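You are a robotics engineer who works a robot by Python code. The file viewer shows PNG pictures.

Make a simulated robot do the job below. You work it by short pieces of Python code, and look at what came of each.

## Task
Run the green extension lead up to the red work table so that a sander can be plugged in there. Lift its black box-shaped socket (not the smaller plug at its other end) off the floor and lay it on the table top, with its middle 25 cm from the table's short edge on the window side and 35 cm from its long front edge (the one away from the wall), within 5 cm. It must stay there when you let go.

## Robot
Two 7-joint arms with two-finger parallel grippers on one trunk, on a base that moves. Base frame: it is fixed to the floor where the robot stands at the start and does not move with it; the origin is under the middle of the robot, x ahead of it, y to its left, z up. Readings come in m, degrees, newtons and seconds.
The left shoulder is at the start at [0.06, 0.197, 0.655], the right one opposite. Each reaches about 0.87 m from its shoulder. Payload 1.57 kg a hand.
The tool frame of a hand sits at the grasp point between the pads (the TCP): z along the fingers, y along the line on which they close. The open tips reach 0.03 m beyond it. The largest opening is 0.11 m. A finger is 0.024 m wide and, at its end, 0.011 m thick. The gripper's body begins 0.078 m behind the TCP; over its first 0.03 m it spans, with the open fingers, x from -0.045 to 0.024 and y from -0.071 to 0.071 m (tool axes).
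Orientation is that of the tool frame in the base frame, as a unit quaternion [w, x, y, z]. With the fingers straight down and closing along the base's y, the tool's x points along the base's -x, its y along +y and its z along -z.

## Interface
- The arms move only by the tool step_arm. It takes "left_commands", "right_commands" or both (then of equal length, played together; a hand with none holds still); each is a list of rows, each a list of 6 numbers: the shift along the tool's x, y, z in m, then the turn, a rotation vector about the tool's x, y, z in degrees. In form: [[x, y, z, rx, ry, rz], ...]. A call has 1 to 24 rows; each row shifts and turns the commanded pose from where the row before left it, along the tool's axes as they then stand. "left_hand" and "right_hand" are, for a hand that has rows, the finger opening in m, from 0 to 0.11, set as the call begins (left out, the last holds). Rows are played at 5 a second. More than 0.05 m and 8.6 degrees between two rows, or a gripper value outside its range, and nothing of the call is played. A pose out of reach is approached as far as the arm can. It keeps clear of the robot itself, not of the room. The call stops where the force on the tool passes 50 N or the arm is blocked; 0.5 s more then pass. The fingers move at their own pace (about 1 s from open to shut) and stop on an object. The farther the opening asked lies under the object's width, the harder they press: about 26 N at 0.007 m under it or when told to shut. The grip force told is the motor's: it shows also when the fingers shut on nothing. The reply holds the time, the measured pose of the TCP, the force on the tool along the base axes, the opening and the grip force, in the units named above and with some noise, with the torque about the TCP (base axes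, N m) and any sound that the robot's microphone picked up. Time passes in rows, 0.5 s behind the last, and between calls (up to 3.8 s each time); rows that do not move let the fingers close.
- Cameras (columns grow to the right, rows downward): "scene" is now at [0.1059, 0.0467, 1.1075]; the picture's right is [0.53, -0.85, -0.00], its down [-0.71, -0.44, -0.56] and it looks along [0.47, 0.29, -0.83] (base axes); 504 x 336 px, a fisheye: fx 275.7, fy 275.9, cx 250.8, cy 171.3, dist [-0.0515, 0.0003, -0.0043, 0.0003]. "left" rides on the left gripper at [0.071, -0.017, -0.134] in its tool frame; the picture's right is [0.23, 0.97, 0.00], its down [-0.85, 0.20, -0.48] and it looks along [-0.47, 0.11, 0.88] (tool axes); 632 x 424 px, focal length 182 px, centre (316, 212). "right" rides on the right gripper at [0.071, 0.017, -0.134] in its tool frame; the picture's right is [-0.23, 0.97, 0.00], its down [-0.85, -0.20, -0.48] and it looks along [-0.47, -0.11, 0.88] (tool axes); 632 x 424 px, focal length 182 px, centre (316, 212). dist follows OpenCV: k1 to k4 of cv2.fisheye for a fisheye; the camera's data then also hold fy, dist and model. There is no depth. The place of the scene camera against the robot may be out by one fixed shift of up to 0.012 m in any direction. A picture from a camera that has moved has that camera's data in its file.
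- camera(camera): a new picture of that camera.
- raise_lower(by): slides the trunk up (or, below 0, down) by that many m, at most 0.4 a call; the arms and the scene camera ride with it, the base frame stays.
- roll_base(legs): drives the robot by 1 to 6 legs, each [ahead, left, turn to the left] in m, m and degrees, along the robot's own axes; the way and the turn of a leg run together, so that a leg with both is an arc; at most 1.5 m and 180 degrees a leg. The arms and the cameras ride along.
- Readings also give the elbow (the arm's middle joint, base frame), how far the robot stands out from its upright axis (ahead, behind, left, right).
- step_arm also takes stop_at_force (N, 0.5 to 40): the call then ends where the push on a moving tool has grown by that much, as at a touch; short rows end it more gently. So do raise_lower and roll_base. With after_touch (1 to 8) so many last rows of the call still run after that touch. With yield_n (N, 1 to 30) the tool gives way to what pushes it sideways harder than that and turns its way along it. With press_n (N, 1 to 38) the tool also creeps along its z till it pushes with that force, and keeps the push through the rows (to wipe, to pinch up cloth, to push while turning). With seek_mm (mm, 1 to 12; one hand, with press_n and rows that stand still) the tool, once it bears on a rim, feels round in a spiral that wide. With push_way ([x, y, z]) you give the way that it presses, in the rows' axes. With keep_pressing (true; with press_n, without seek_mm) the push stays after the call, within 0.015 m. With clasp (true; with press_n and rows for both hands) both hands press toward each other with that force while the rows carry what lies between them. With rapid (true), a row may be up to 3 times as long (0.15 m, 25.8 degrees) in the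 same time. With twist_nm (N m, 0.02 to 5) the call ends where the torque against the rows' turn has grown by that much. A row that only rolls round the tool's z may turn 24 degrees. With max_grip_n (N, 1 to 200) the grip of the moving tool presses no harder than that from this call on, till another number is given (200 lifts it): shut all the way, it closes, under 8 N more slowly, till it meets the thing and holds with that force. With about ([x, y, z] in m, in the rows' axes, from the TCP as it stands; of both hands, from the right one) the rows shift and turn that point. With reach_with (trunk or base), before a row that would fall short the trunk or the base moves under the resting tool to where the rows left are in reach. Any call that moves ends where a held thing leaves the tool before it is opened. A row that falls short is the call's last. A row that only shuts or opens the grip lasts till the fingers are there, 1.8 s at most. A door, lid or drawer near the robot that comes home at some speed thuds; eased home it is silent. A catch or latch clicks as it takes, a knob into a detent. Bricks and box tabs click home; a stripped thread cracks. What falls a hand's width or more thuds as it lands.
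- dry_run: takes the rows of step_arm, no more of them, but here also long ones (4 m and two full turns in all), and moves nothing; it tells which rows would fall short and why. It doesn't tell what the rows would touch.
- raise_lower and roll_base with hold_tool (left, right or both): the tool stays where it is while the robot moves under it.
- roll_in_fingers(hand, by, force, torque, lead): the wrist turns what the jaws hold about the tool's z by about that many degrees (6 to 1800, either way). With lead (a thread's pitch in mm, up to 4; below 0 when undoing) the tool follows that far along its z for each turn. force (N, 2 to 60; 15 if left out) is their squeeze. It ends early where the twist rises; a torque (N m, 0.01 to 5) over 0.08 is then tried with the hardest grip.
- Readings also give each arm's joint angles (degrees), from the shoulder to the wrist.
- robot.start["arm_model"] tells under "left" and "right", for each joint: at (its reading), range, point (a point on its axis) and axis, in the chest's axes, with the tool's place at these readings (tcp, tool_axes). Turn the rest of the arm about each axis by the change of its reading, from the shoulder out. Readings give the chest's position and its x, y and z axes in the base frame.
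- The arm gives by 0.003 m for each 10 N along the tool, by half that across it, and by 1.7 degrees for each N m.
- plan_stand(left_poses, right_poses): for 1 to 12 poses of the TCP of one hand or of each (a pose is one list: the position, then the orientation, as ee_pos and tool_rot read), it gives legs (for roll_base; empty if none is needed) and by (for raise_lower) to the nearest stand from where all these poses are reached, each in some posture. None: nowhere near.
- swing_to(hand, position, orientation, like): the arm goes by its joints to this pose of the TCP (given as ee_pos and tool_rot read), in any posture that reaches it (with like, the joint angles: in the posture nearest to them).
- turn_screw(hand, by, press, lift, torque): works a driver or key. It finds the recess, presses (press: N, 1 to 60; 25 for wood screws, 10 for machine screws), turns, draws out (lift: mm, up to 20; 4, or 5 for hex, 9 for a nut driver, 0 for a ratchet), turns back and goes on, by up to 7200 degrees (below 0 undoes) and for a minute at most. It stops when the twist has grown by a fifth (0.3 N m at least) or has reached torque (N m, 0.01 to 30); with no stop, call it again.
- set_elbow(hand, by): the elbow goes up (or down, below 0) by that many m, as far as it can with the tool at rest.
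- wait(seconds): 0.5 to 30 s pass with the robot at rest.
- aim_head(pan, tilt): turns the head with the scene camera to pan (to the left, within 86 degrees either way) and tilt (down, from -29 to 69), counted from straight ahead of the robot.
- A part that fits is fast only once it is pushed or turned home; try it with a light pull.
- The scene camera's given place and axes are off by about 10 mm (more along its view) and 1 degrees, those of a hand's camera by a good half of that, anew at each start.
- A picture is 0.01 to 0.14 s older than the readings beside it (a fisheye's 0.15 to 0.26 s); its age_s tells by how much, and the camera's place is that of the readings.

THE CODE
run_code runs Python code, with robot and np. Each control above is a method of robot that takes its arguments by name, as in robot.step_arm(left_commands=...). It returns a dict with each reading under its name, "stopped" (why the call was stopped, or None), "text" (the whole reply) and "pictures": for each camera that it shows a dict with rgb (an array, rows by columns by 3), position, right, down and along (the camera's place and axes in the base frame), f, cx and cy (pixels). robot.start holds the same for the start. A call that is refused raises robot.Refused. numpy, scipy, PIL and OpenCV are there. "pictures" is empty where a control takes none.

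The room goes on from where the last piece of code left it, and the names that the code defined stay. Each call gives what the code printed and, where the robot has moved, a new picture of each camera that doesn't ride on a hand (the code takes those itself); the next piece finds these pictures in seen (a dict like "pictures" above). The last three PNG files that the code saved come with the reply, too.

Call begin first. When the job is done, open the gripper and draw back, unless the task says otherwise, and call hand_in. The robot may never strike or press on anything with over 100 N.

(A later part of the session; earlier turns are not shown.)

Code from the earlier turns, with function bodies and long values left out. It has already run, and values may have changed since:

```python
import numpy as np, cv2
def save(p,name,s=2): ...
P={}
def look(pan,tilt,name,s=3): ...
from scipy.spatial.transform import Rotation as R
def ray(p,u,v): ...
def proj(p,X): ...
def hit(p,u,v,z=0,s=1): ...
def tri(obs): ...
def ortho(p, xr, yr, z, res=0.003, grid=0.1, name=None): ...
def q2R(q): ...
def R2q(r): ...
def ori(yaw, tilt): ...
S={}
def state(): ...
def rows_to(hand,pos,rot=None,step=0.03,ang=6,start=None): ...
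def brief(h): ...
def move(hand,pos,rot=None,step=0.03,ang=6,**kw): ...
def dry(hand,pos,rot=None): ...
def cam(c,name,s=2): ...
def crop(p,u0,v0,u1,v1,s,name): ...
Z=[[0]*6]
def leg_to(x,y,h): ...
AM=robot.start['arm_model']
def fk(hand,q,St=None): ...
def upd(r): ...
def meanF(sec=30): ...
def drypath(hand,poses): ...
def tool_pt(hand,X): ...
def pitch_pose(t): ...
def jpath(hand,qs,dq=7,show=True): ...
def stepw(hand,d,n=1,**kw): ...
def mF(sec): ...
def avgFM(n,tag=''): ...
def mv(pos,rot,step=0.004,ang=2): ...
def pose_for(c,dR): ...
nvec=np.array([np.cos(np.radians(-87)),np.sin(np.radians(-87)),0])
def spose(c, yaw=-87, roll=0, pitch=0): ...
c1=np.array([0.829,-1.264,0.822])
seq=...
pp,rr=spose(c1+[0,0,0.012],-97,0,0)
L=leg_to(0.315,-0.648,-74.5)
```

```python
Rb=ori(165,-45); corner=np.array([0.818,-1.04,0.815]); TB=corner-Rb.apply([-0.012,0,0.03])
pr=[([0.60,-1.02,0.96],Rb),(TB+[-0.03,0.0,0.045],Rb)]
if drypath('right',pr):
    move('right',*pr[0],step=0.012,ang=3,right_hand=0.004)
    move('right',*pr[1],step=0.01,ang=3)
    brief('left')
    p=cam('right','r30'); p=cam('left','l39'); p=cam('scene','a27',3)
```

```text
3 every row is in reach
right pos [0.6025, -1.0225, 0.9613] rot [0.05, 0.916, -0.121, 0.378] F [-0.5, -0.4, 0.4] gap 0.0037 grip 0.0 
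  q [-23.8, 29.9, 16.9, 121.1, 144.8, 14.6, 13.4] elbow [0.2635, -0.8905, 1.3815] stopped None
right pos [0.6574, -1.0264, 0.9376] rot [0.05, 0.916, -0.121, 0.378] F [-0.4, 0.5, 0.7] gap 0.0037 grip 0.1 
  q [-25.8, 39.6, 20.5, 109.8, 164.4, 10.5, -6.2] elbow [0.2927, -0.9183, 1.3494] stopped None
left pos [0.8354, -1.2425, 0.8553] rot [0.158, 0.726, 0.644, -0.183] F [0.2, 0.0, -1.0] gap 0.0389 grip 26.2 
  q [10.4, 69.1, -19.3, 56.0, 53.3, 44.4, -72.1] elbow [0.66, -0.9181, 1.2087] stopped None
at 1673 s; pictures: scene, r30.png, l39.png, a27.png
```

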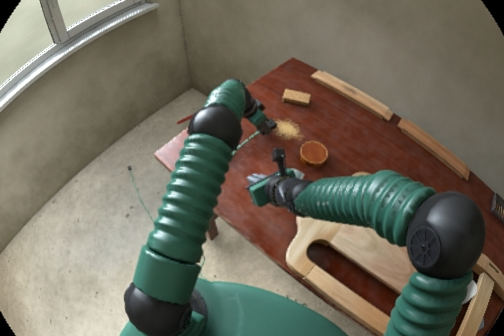

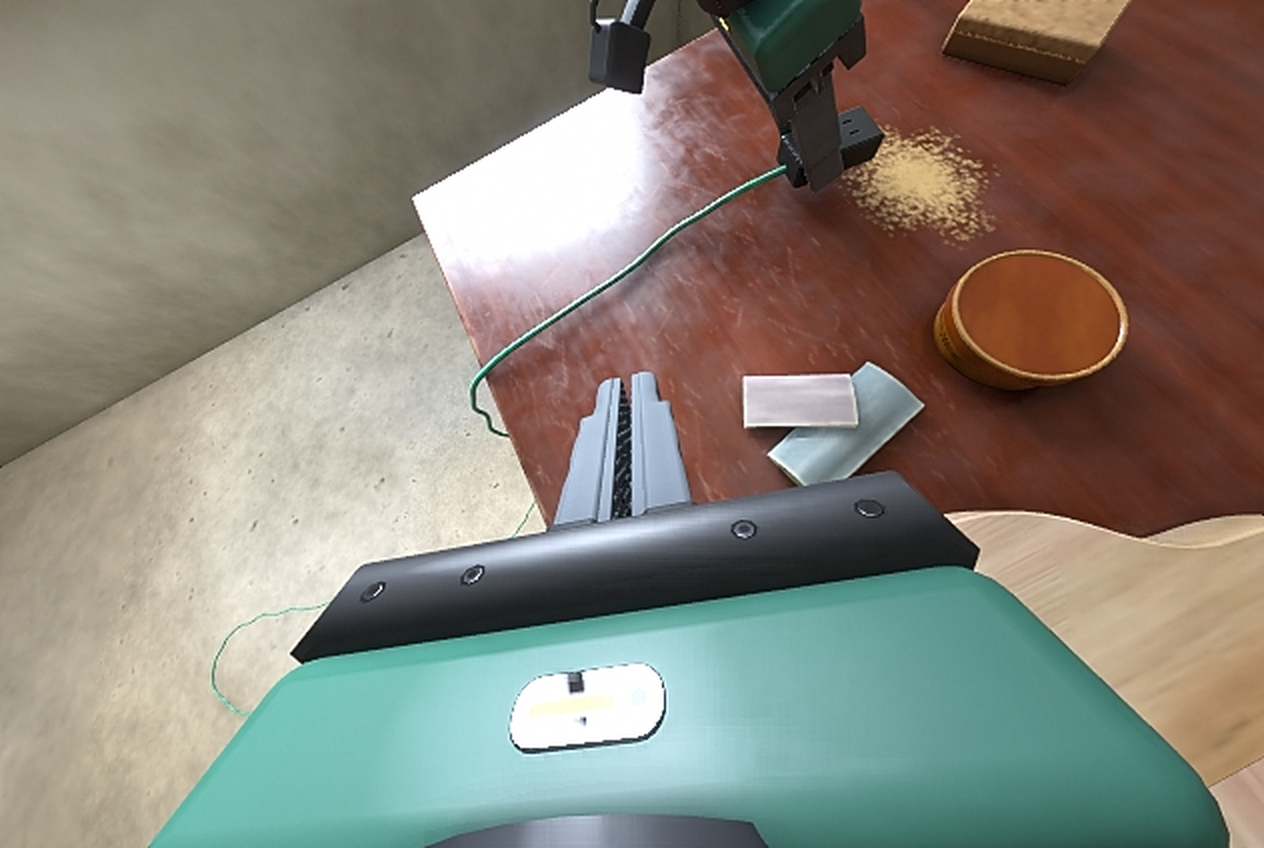

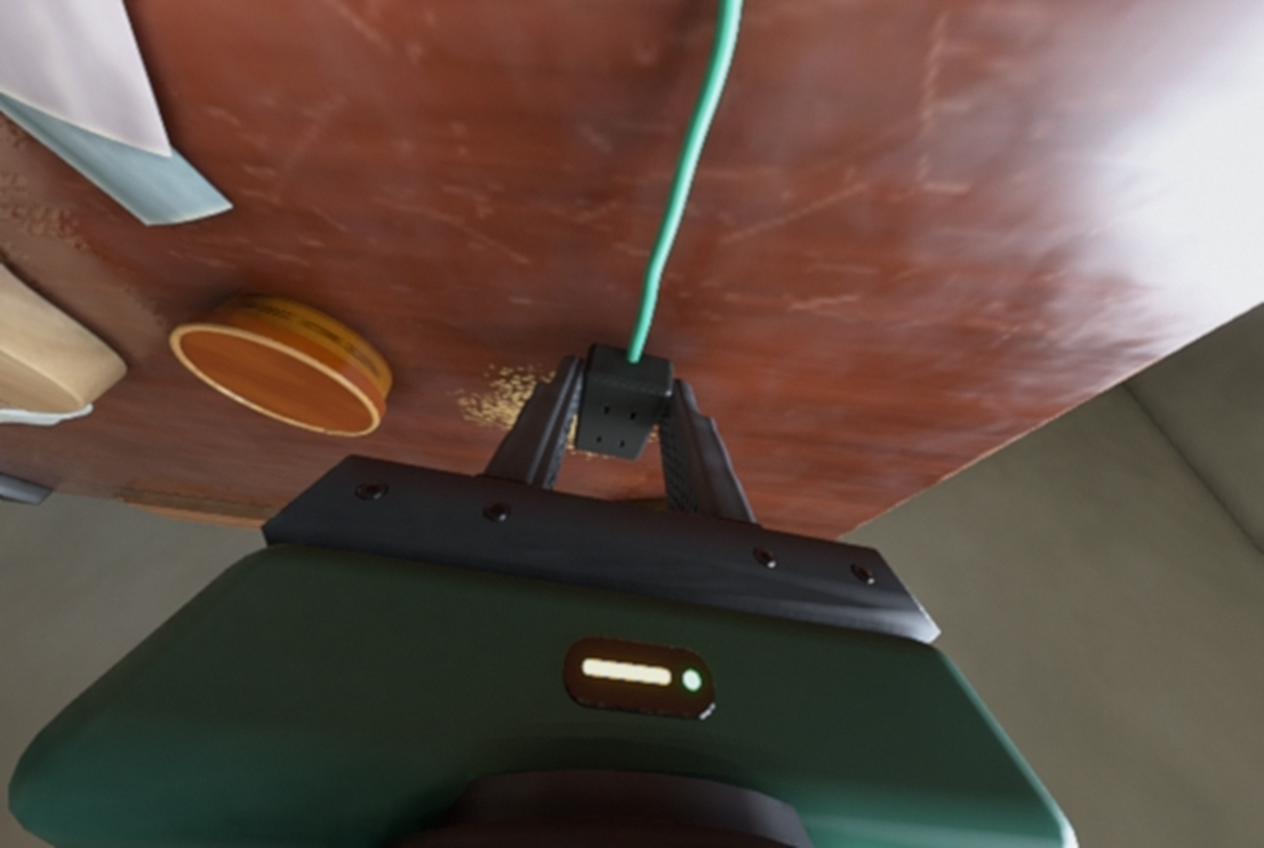

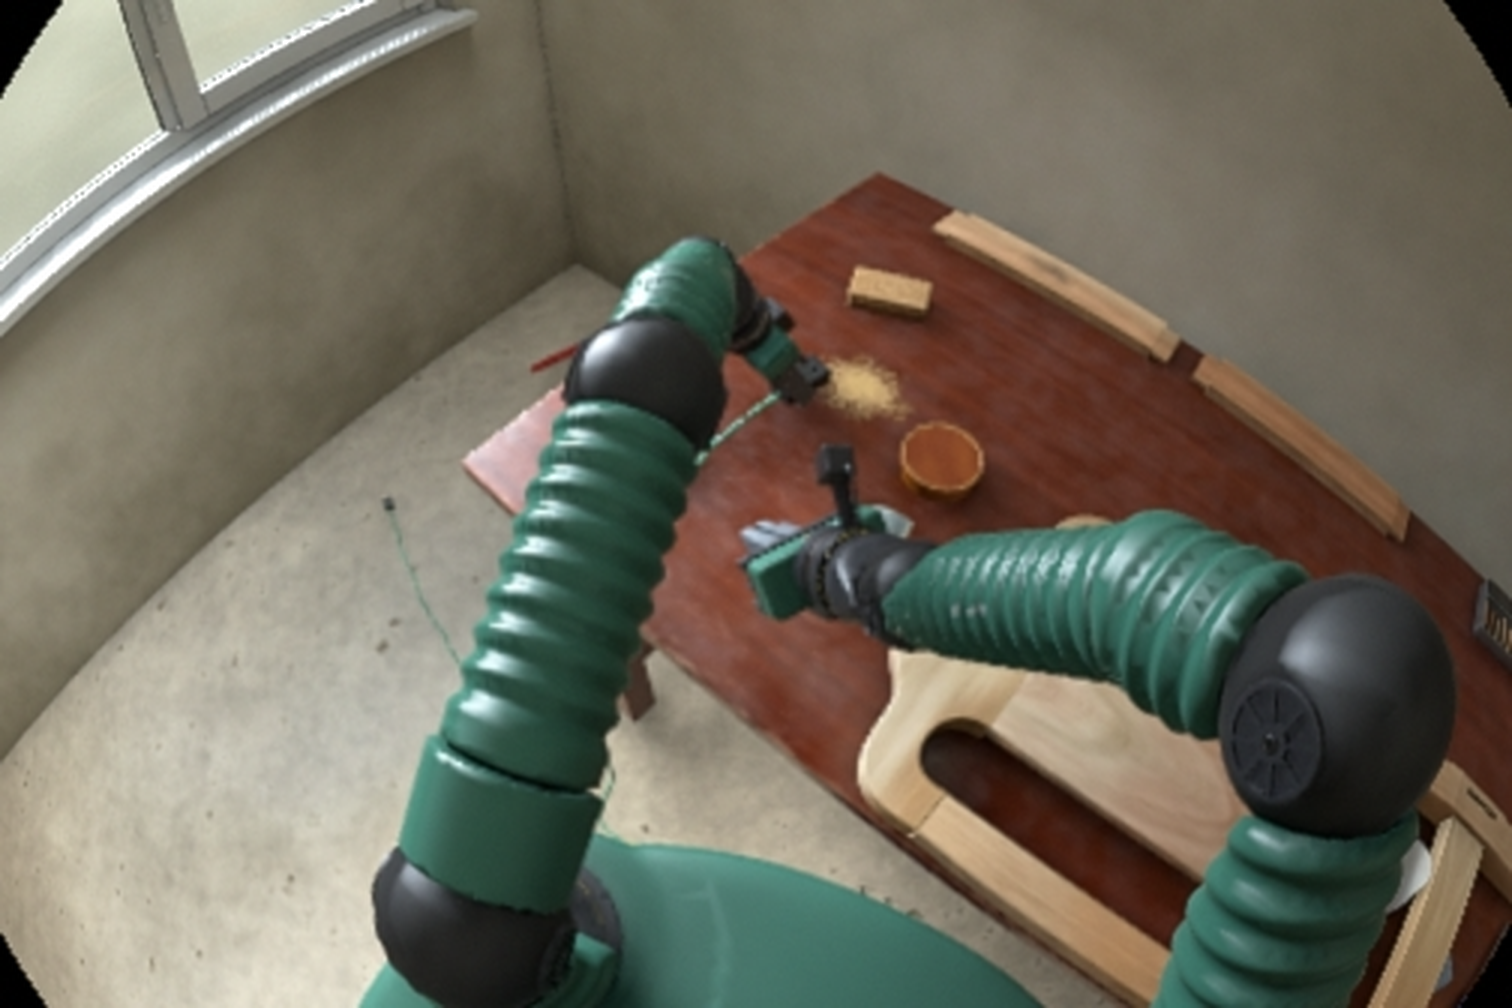

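```python
from scipy.optimize import least_squares
def ik(hand,pos,rot,q0,w=0.002):
    rg=np.array(AM[hand]['range']); q0=np.clip(np.array(q0,float),rg[:,0]+1,rg[:,1]-1)
    def f(q):
        p_,r_=fk(hand,q); return np.r_[(p_-pos)*100,np.degrees((r_.inv()*rot).as_rotvec())*0.5,w*(q-q0)]
    s=least_squares(f,q0,bounds=(rg[:,0],rg[:,1])); return s.x,np.abs(s.fun[:6]).max()
state(); q=np.array(S['right_joint angles'])
print(fk('right',q)[0],S['right_ee_pos'])
pre=TB+[-0.04,0,0.06]
for q0 in ([-30,60,25,65,140,-25,20],[-20,65,45,65,120,-35,20]):
    print(ik('right',pre,Rb,q0,0.02),ik('right',TB,Rb,q0,0.02))
qa=q.copy(); qa[4]=140; qa[6]=q[6]+24; qa[5]=-8; qa[3]=92; qa[1]=43
qb,_=ik('right',pre,Rb,[-30,60,25,65,140,-25,20],0.02)
rowsR=jpath('right',[qa,qb],dq=3); print(len(rowsR)); print(robot.dry_run(right_commands=rowsR[:24])['text'])
```

```text
[ 0.6564 -1.0262  0.9393] [0.6573, -1.0264, 0.9379]
(array([-37.3729,  56.7186,  16.0173,  80.5912, 140.4703,  -0.4589,
        20.89  ]), np.float64(0.07436556406355709)) (array([-40.4477,  70.7312,  17.0456,  64.1445, 138.3441,  -3.3359,
        21.0246]), np.float64(0.05521737185300359))
(array([-35.9463,  57.1787,  18.1831,  80.1049, 127.4317,  -1.6865,
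        32.4242]), np.float64(0.19231003107487812)) (array([-37.2221,  72.0719,  23.3417,  63.4135, 117.9076,  -6.3788,
        36.194 ]), np.float64(0.1880261935117031))
[ 0.6689 -1.0438  0.9473] [ 0.6618 -0.1896 -0.7253]
[ 0.6772 -1.0681  0.9569] [ 0.6308 -0.221  -0.7438]
[ 0.6818 -1.099   0.9694] [ 0.5922 -0.2808 -0.7553]
[ 0.7349 -1.065   0.932 ] [ 0.6495 -0.221  -0.7275]
[ 0.7661 -1.0371  0.9048] [ 0.6818 -0.1806 -0.7089]
14
right hand would fall short: row 10 (row 10: the arm would meet the robot's body; short by 0.019 m and 1.0 degrees; the last pose is in reach with the trunk moved by 0.1 m; with reach_with the robot looks for a place from which the rows are in reach)
at 1673 s; pictures: scene
```

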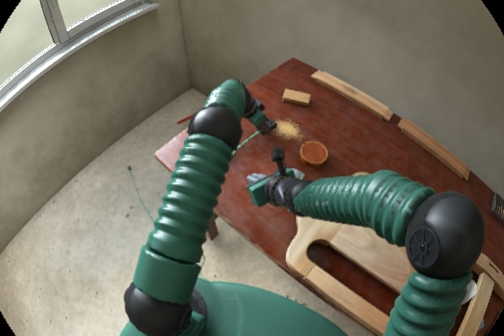

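```python
Rb=ori(165,-33); TB=corner-Rb.apply([-0.012,0,0.03]); pre=TB+[-0.03,0,0.05]
qa,e=ik('right',[0.65,-1.02,0.94],ori(165,-28),[-22,42,25,100,140,-10,18],0.02); print(qa,e)
print(ik('right',TB,Rb,qa,0.02))
rowsR=jpath('right',[qa],dq=2.5); print(len(rowsR)); print(robot.dry_run(right_commands=rowsR[:24])['text'])
end=fk('right',qa)
more=rows_to('right',pre,Rb,0.03,6,start=end)+rows_to('right',TB,Rb,0.03,6,start=(pre,Rb))
print(len(more),robot.dry_run(right_commands=(rowsR+more)[:24])['text'])
```

```text
[-21.333   42.4907  31.6998  97.5961 143.0169 -20.4086  13.4987] 0.02350340003726315
(array([-38.8108,  77.7342,  30.7246,  45.8886, 141.7233, -29.7256,
         6.7039]), np.float64(0.18494864682334633))
[ 0.6589 -1.0166  0.9362] [ 0.6413 -0.1401 -0.7544]
[ 0.6585 -1.0118  0.9349] [ 0.5909 -0.1122 -0.7989]
[ 0.656  -1.0119  0.9355] [ 0.5345 -0.1038 -0.8387]
[ 0.6517 -1.0171  0.9384] [ 0.4745 -0.1147 -0.8728]
[ 0.6499 -1.0199  0.9399] [ 0.454  -0.1224 -0.8826]
13
every row is in reach
7 right hand would fall short: row 17 (row 17: the arm would meet the robot's body; short by 0.009 m and 0.0 degrees; no clear posture reaches the last pose from here; it does with the base 0.0 m ahead and 0.1 to the left and the trunk moved by -0.15; it does with the tool turned by [-8.0, -29.0, 0.0] degrees about the base axes; with reach_with the robot looks for a place from which the rows are in reach)
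at 1673 s; pictures: scene
```

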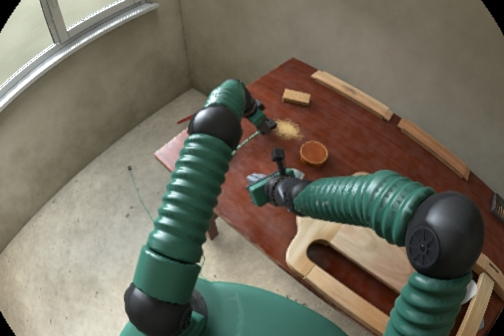

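```python
state(); q=np.array(S['right_joint angles'])
for al,th in ((0,55),(8,55),(0,62),(10,48),(-5,58)):
    Rb=ori(180+al,-th); TB=corner-Rb.apply([-0.012,0,0.03]); pre=TB+[-0.03,0,0.05]
    qa,e=ik('right',[0.66,-1.03,0.94],Rb,q,0.02); qb,e2=ik('right',TB,Rb,qa,0.02)
    print(al,th,qa.round(0),qb.round(0),round(e2,2),'wrist',TB-0.243*Rb.apply([0,0,1]))
    rows=rows_to('right',[0.66,-1.03,0.94],Rb,0.02,3)+rows_to('right',pre,Rb,0.015,3,start=(np.array([0.66,-1.03,0.94]),Rb))+rows_to('right',TB,Rb,0.015,3,start=(pre,Rb))
    print('  ',len(rows),robot.dry_run(right_commands=rows[:24])['text'][:200])
```

```text
0 55 [ -1.  53.  44. 108. 135.  13.  -9.] [-18.  83.  48.  66. 130.  -1. -14.] 0.11 wrist [ 0.6013 -1.04    0.9814]
   20 every row is in reach
8 55 [-20.  46.  15. 104. 100.  32.  34.] [-37.  76.   7.  59.  86.  29.  60.] 0.15 wrist [ 0.6034 -1.0702  0.9814]
   22 every row is in reach
0 62 [ -8.  51.  31. 110. 127.  29.   3.] [-24.  79.  32.  69. 116.  18.  13.] 0.12 wrist [ 0.5826 -1.04    0.9538]
   20 every row is in reach
10 48 [  6.  62.  57.  99. 152. -11. -39.] [-20.  88.  57.  52. 150. -23. -47.] 0.14 wrist [ 0.6261 -1.0738  1.0066]
   22 every row is in reach
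-5 58 [-11.  48.  31. 112. 141.  25.  -3.] [-27.  76.  30.  71. 138.  14.  -2.] 0.08 wrist [ 0.5937 -1.0204  0.9698]
   18 every row is in reach
at 1674 s; pictures: scene
```

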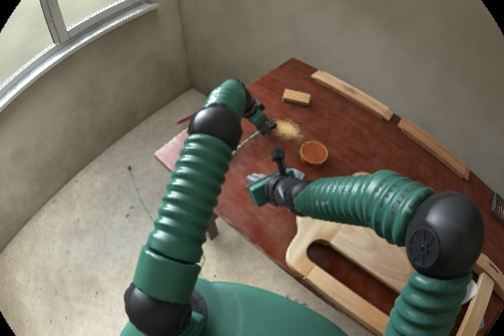

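```python
Rb=ori(184,-56); TB=corner-Rb.apply([-0.012,0,0.03]); pre=TB+[-0.02,0,0.045]; print(TB)
move('right',[0.66,-1.03,0.94],Rb,step=0.01,ang=2)
if drypath('right',[(pre,Rb),(TB,Rb)]):
    move('right',pre,Rb,step=0.008,ang=2)
brief('left')
p=cam('right','r31'); p=cam('scene','a28',3)
```

```text
[ 0.7999 -1.0413  0.8417]
right pos [0.6592, -1.029, 0.9397] rot [-0.015, 0.882, 0.031, 0.469] F [0.3, -0.2, 0.5] gap 0.0037 grip 0.0 
  q [2.7, 56.0, 46.3, 106.5, 113.3, 11.4, 6.9] elbow [0.223, -1.0167, 1.2846] stopped None
2 every row is in reach
right pos [0.7807, -1.0426, 0.8837] rot [-0.015, 0.882, 0.031, 0.469] F [0.3, 1.1, -0.5] gap 0.0037 grip 0.1 
  q [-7.0, 86.7, 65.6, 73.4, 104.1, -11.6, -4.0] elbow [0.2881, -1.0334, 1.1336] stopped None
left pos [0.8354, -1.2425, 0.8554] rot [0.158, 0.726, 0.644, -0.183] F [0.6, -0.5, -0.6] gap 0.0389 grip 26.0 
  q [10.4, 69.0, -19.2, 56.1, 53.3, 44.4, -72.2] elbow [0.6567, -0.9188, 1.2095] stopped None
at 1682 s; pictures: scene, r31.png, a28.png
```

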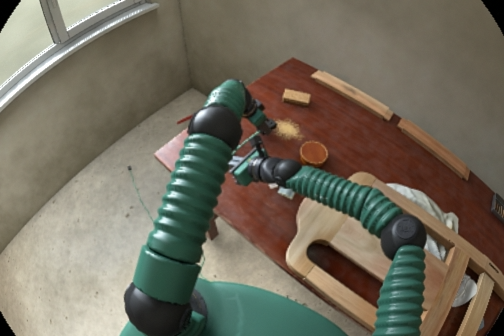

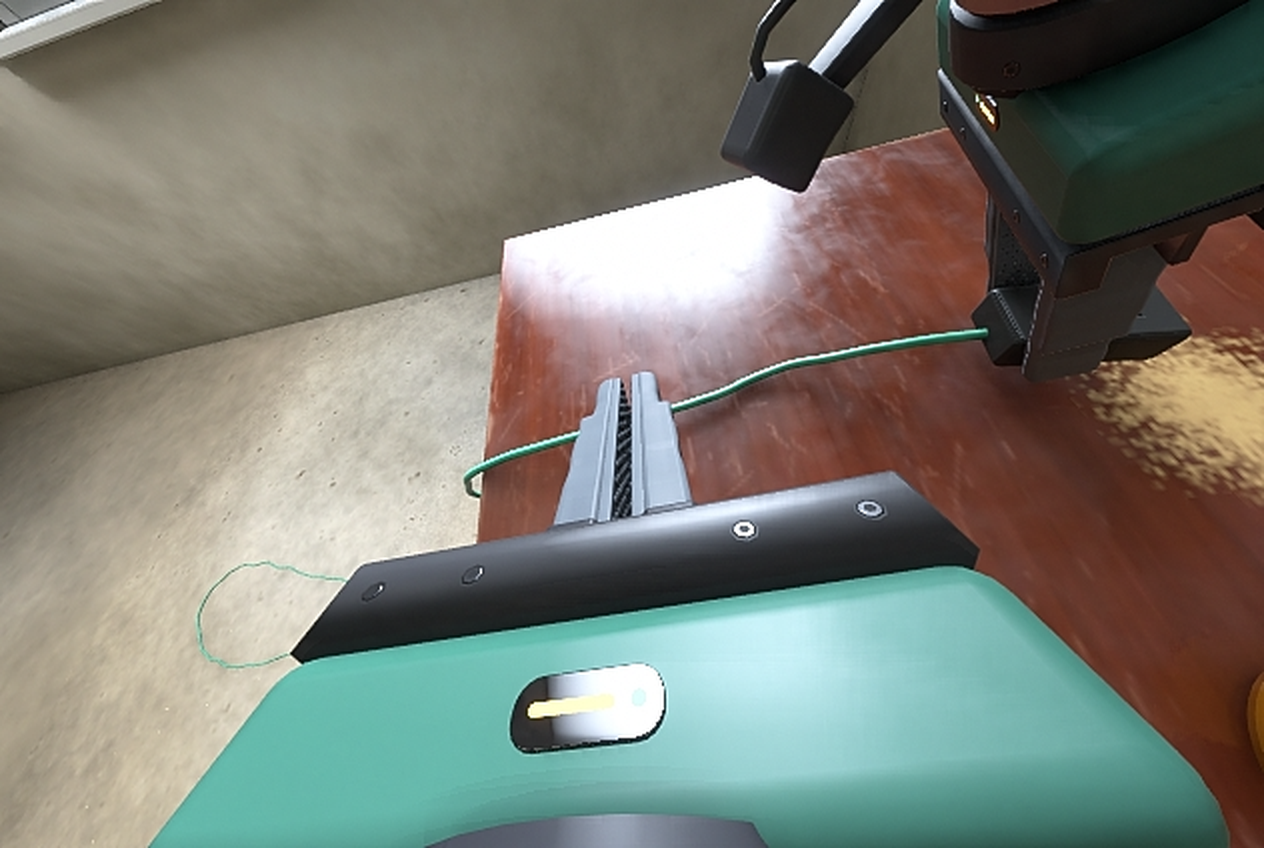

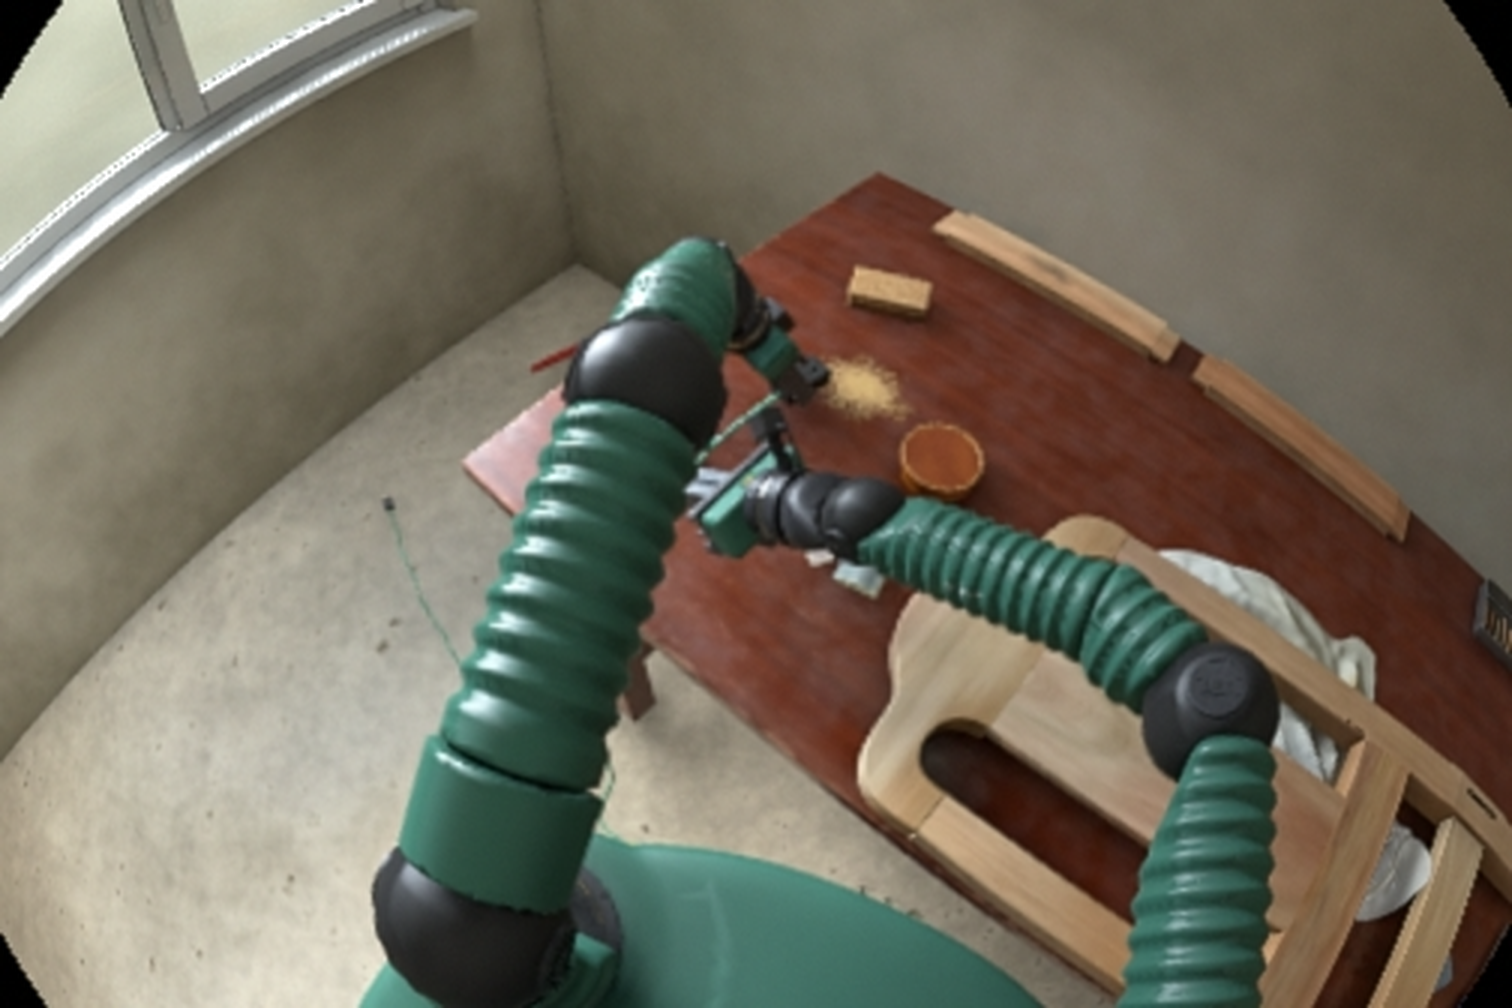

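```python
Rf=spose(c1,-97,5,0)[1]
mv([0.833,-1.268,0.840],Rf)
for i in range(4):
    stepw('left',[0,0.0055,0],2)
    if i>=2: print(S['left_ee_pos'],mF(20))
print(S['left_ee_pos'],mF(25))
p=cam('right','r32')
for z in (0.803,0.81,0.82):
    print(z,hit(P['r30'],600,291,z,2),hit(P['r31'],680,405,z,2),hit(P['r31'],570,437,z,2))
```

```text
[0.8327, -1.2527, 0.8412] [ 0.   -0.07 -0.26]
[0.8326, -1.2475, 0.8406] [ 0.06  0.15 -0.35]
[0.8327, -1.2477, 0.8407] [ 0.07  0.1  -0.35]
0.803 [ 0.831  -1.0475  0.803 ] [ 0.8328 -1.0609  0.803 ] [ 0.8202 -0.9836  0.803 ]
0.81 [ 0.8256 -1.0471  0.81  ] [ 0.8288 -1.0609  0.81  ] [ 0.8167 -0.9861  0.81  ]
0.82 [ 0.8177 -1.0465  0.82  ] [ 0.8231 -1.0609  0.82  ] [ 0.8116 -0.9897  0.82  ]
at 1751 s; pictures: scene, r32.png
```

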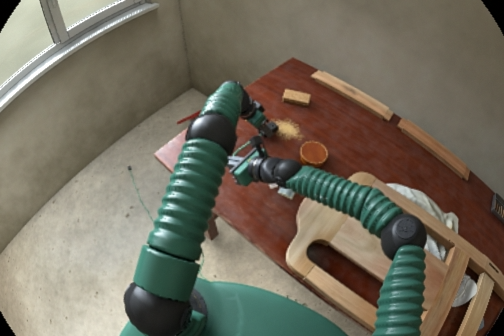

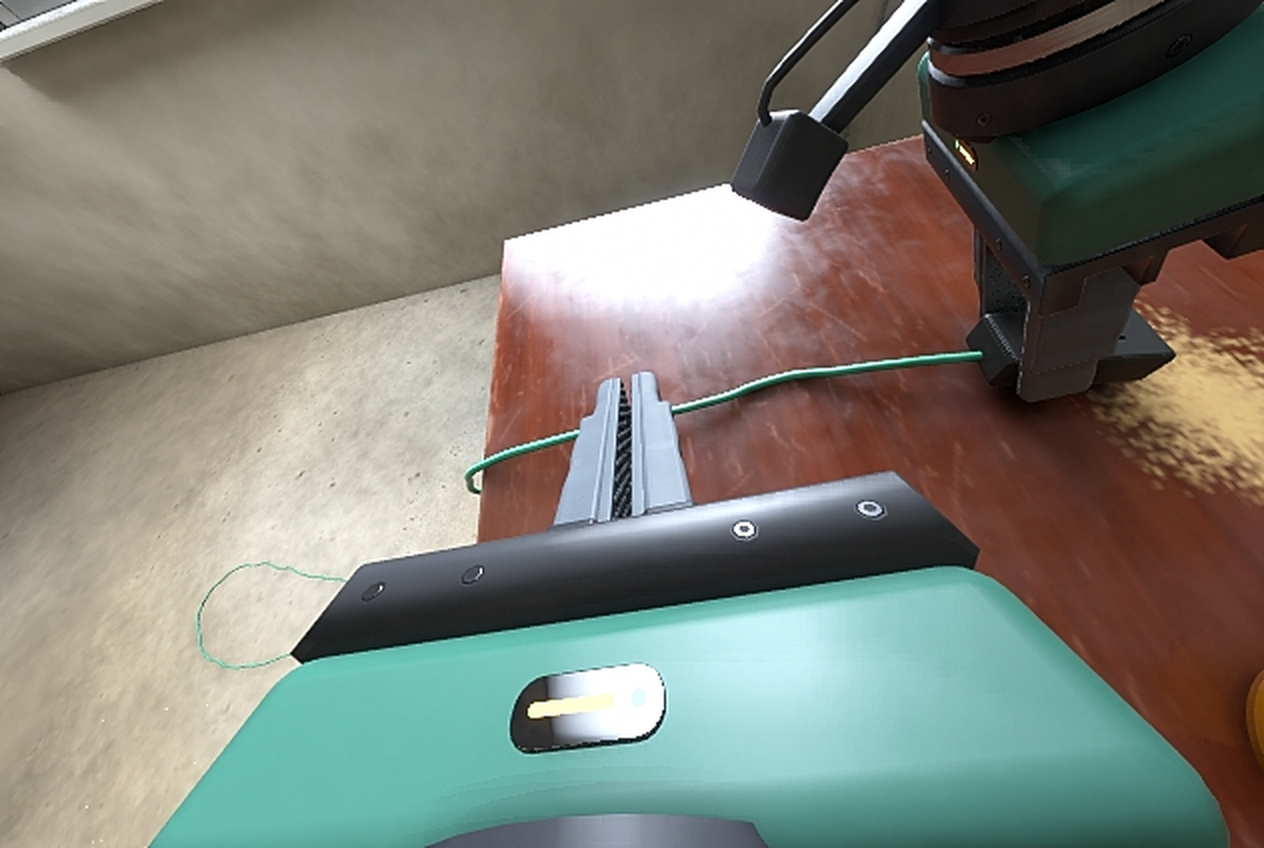

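```python
TB=np.array([0.828,-1.04,0.816])-Rb.apply([-0.012,0,0.03]); print(TB)
if drypath('right',[(TB,Rb)]):
    move('right',TB+[0,0,0.008],Rb,step=0.006)
    move('right',TB,Rb,step=0.002,stop_at_force=3)
stepw('left',[0,0.005,-0.002],2); print(S['left_ee_pos'],mF(20))
stepw('left',[0,0.004,-0.002],2); print(S['left_ee_pos'],mF(30)); brief('right')
p=cam('right','r33'); p=cam('left','l40')
```

```text
[ 0.8099 -1.0413  0.8427]
1 every row is in reach
right pos [0.8096, -1.0406, 0.8515] rot [-0.019, 0.882, 0.031, 0.47] F [0.3, 0.0, 0.5] gap 0.0037 grip 0.1 
  q [-12.4, 96.7, 73.2, 60.7, 107.1, -16.4, -16.9] elbow [0.3102, -1.0129, 1.0867] stopped None
right pos [0.8082, -1.0407, 0.8438] rot [-0.02, 0.881, 0.032, 0.471] F [-0.8, -0.1, 0.6] gap 0.0037 grip 0.1 
  q [-12.6, 97.9, 73.5, 59.9, 107.1, -16.2, -17.9] elbow [0.3116, -1.0079, 1.079] stopped None
[0.8343, -1.2409, 0.8389] [ 0.01 -0.11 -0.32]
[0.8328, -1.2368, 0.8366] [ 0.05 -0.07 -0.3 ]
right pos [0.8082, -1.0407, 0.8438] rot [-0.019, 0.882, 0.032, 0.471] F [-0.1, -0.2, -0.4] gap 0.0037 grip 0.0 
  q [-12.6, 97.9, 73.5, 59.9, 107.1, -16.2, -18.0] elbow [0.3116, -1.0079, 1.079] stopped None
at 1807 s; pictures: scene, r33.png, l40.png
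```

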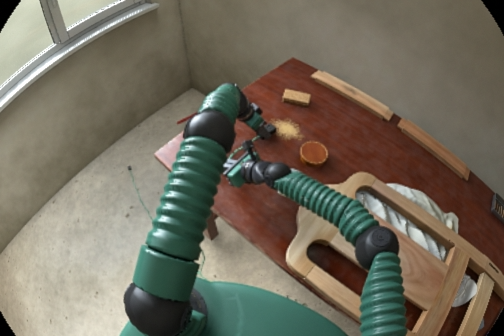

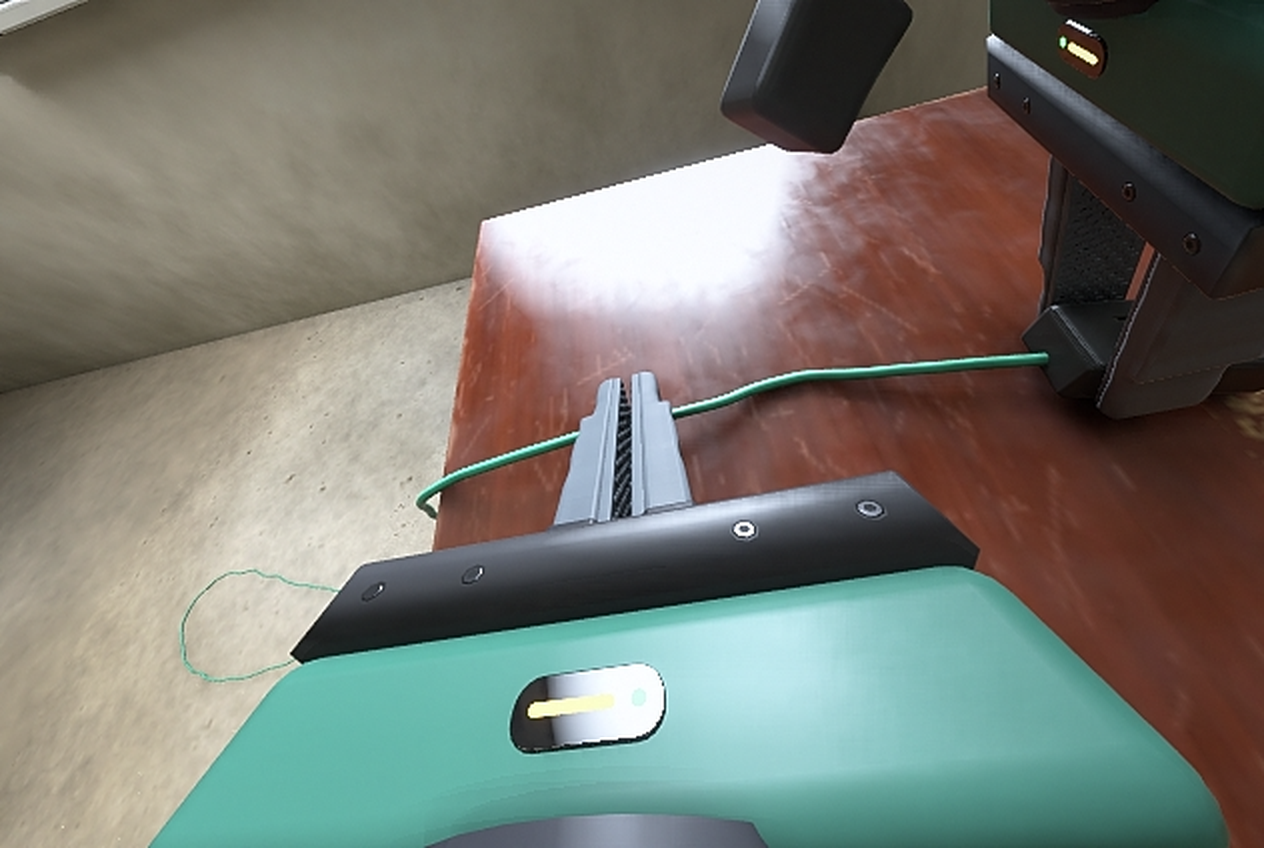

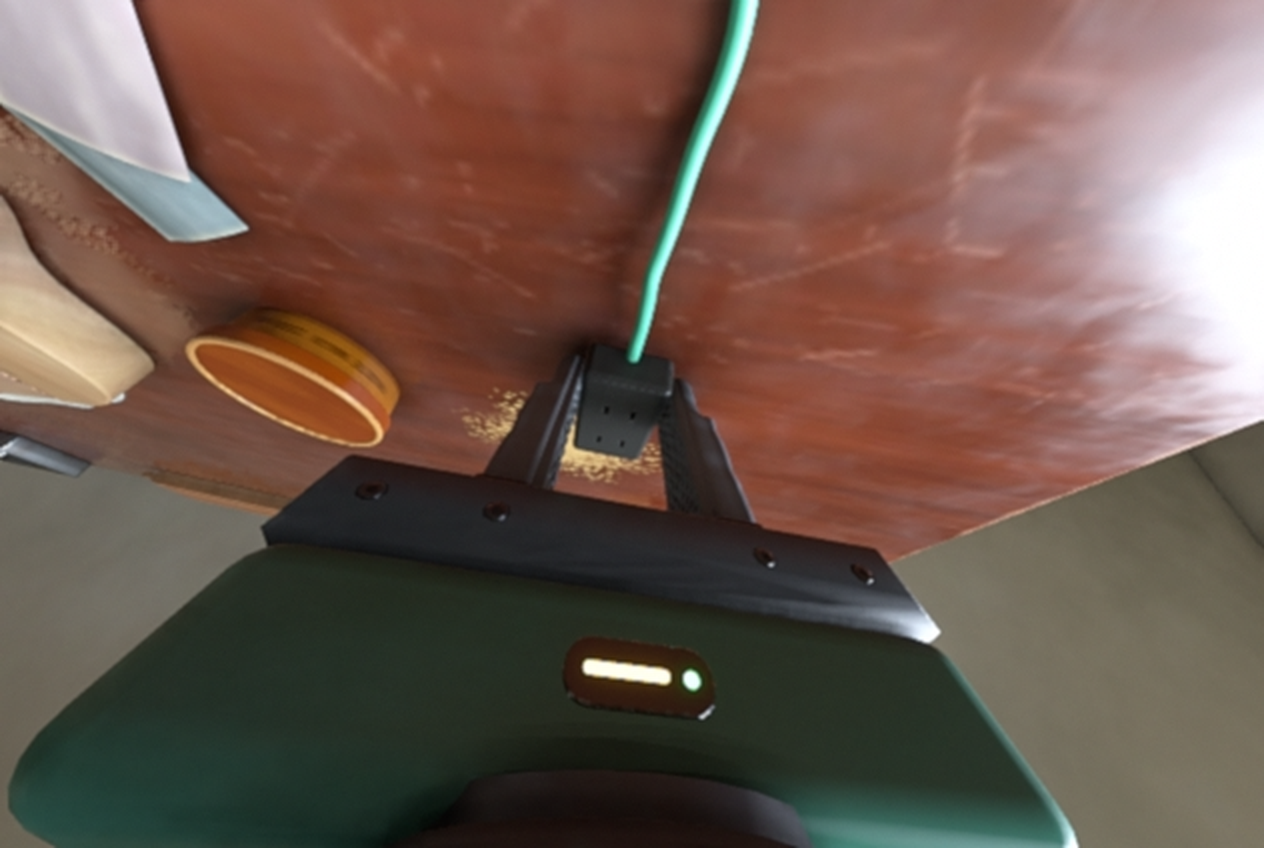

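```python
r=upd(robot.step_arm(left_commands=Z*2,left_hand=0.045)); brief('left')
p=cam('left','l41')
print(mF(5))
p=cam('left','l42'); p=cam('right','r34')
```

```text
left pos [0.8343, -1.2369, 0.8371] rot [0.129, 0.718, 0.651, -0.209] F [-0.1, -1.4, 0.7] gap 0.0449 grip 0.0 
  q [13.4, 72.6, -17.0, 52.0, 53.4, 48.1, -71.5] elbow [0.6751, -0.918, 1.1887] stopped None
[-0.01 -0.04  0.1 ]
at 1812 s; pictures: scene, l41.png, l42.png, r34.png
```

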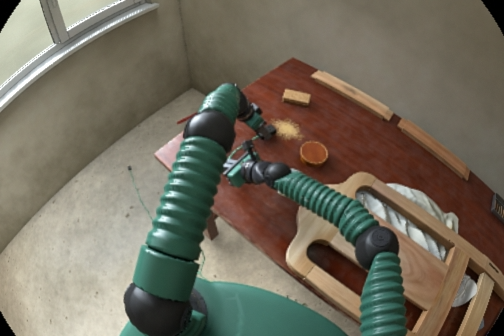

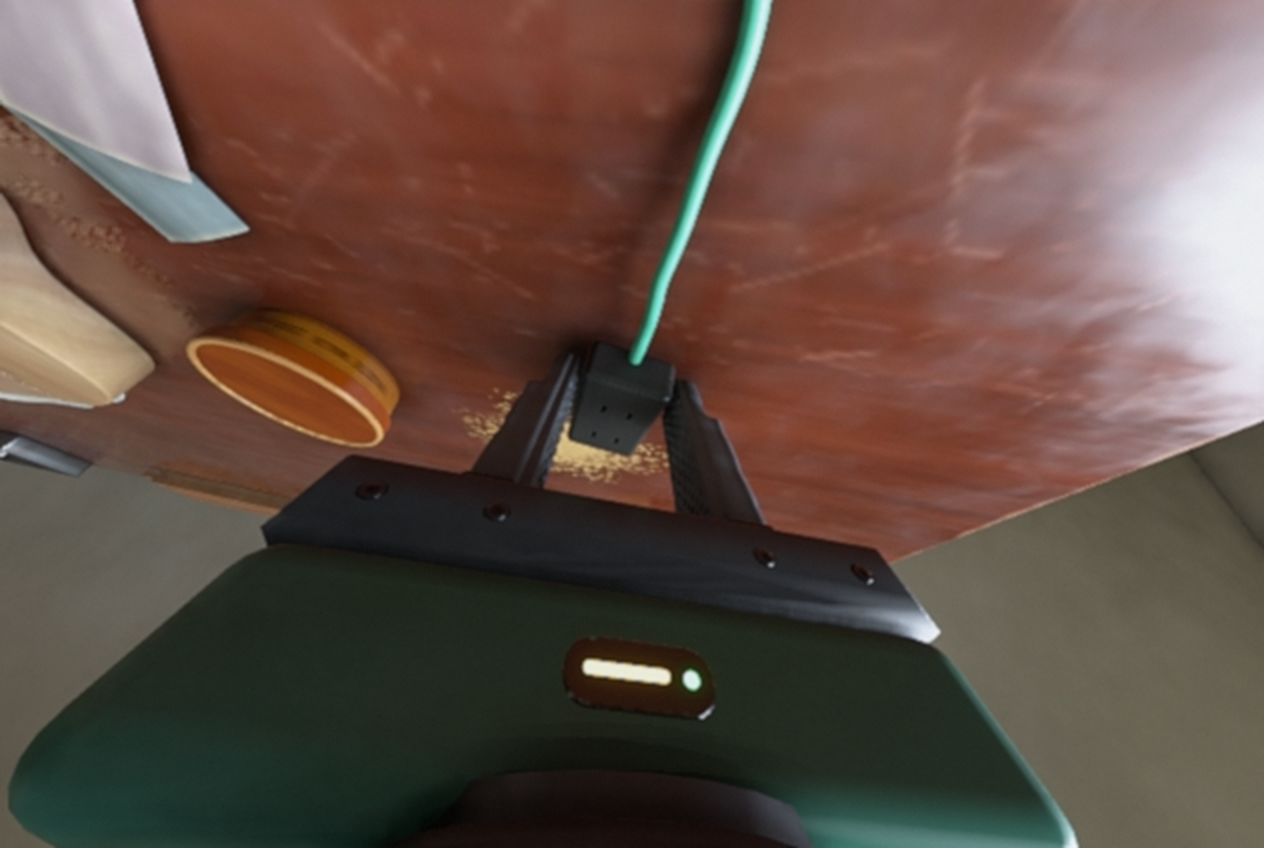

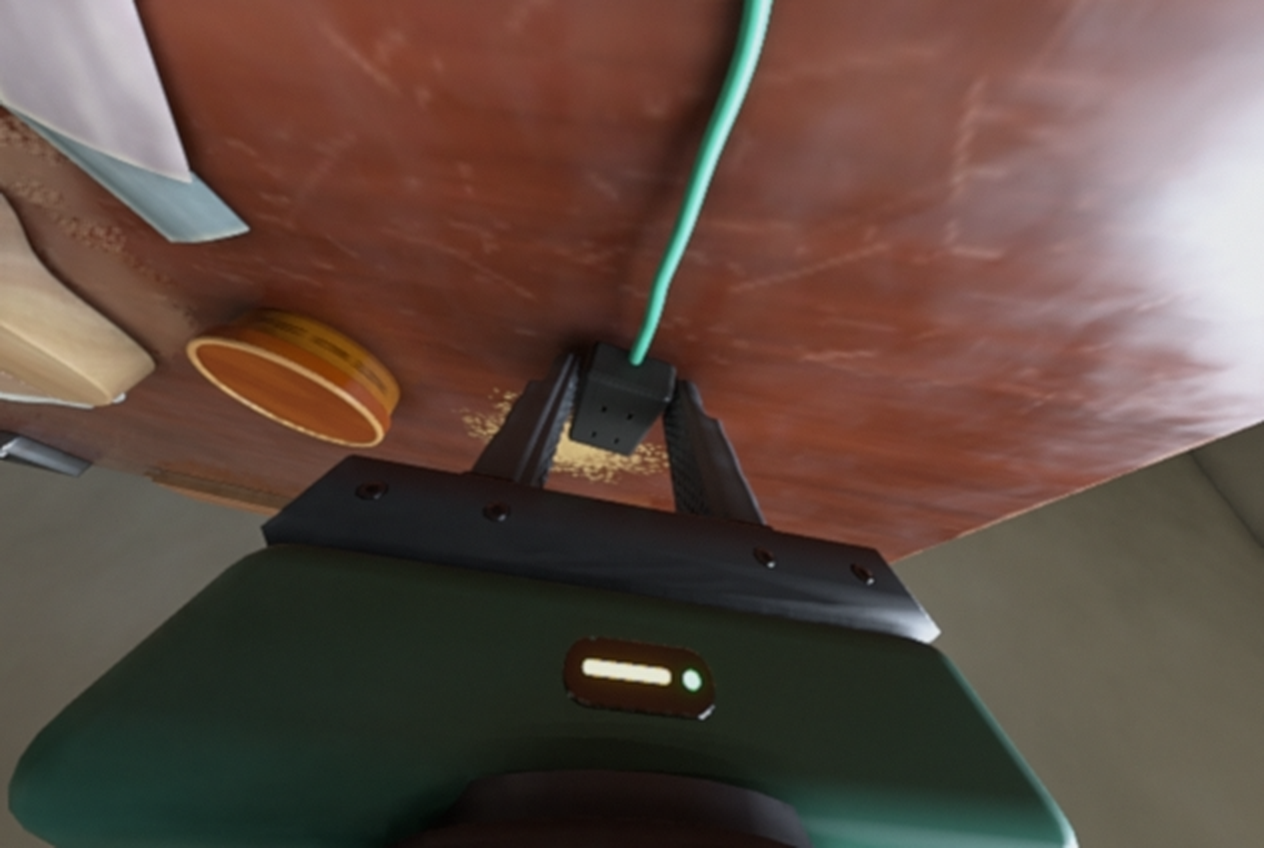

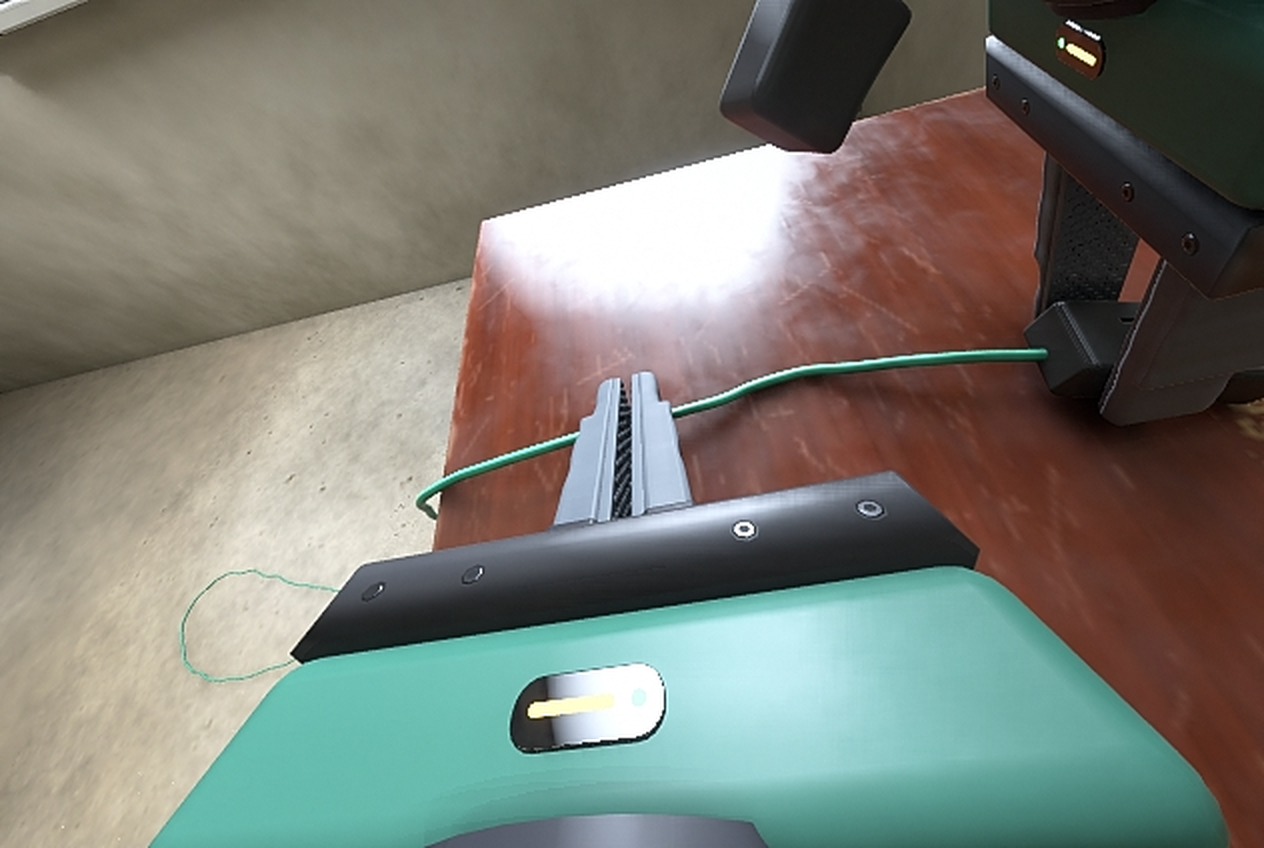

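```python
for g in (0.051,0.058,0.07):
    r=upd(robot.step_arm(left_commands=Z*3,left_hand=g)); print(g,S['left_ee_pos'],mF(2))
p=cam('left','l43')
print(mF(30))
p=cam('left','l44'); p=cam('right','r35')
```

```text
0.051 [0.8344, -1.2371, 0.8371] [0.08 0.01 0.02]
0.058 [0.8344, -1.2368, 0.837] [-0.06  0.07 -0.06]
0.07 [0.834, -1.2376, 0.8371] [ 0.09  0.18 -0.01]
[0.04 0.06 0.03]
at 1851 s; pictures: scene, l43.png, l44.png, r35.png
```

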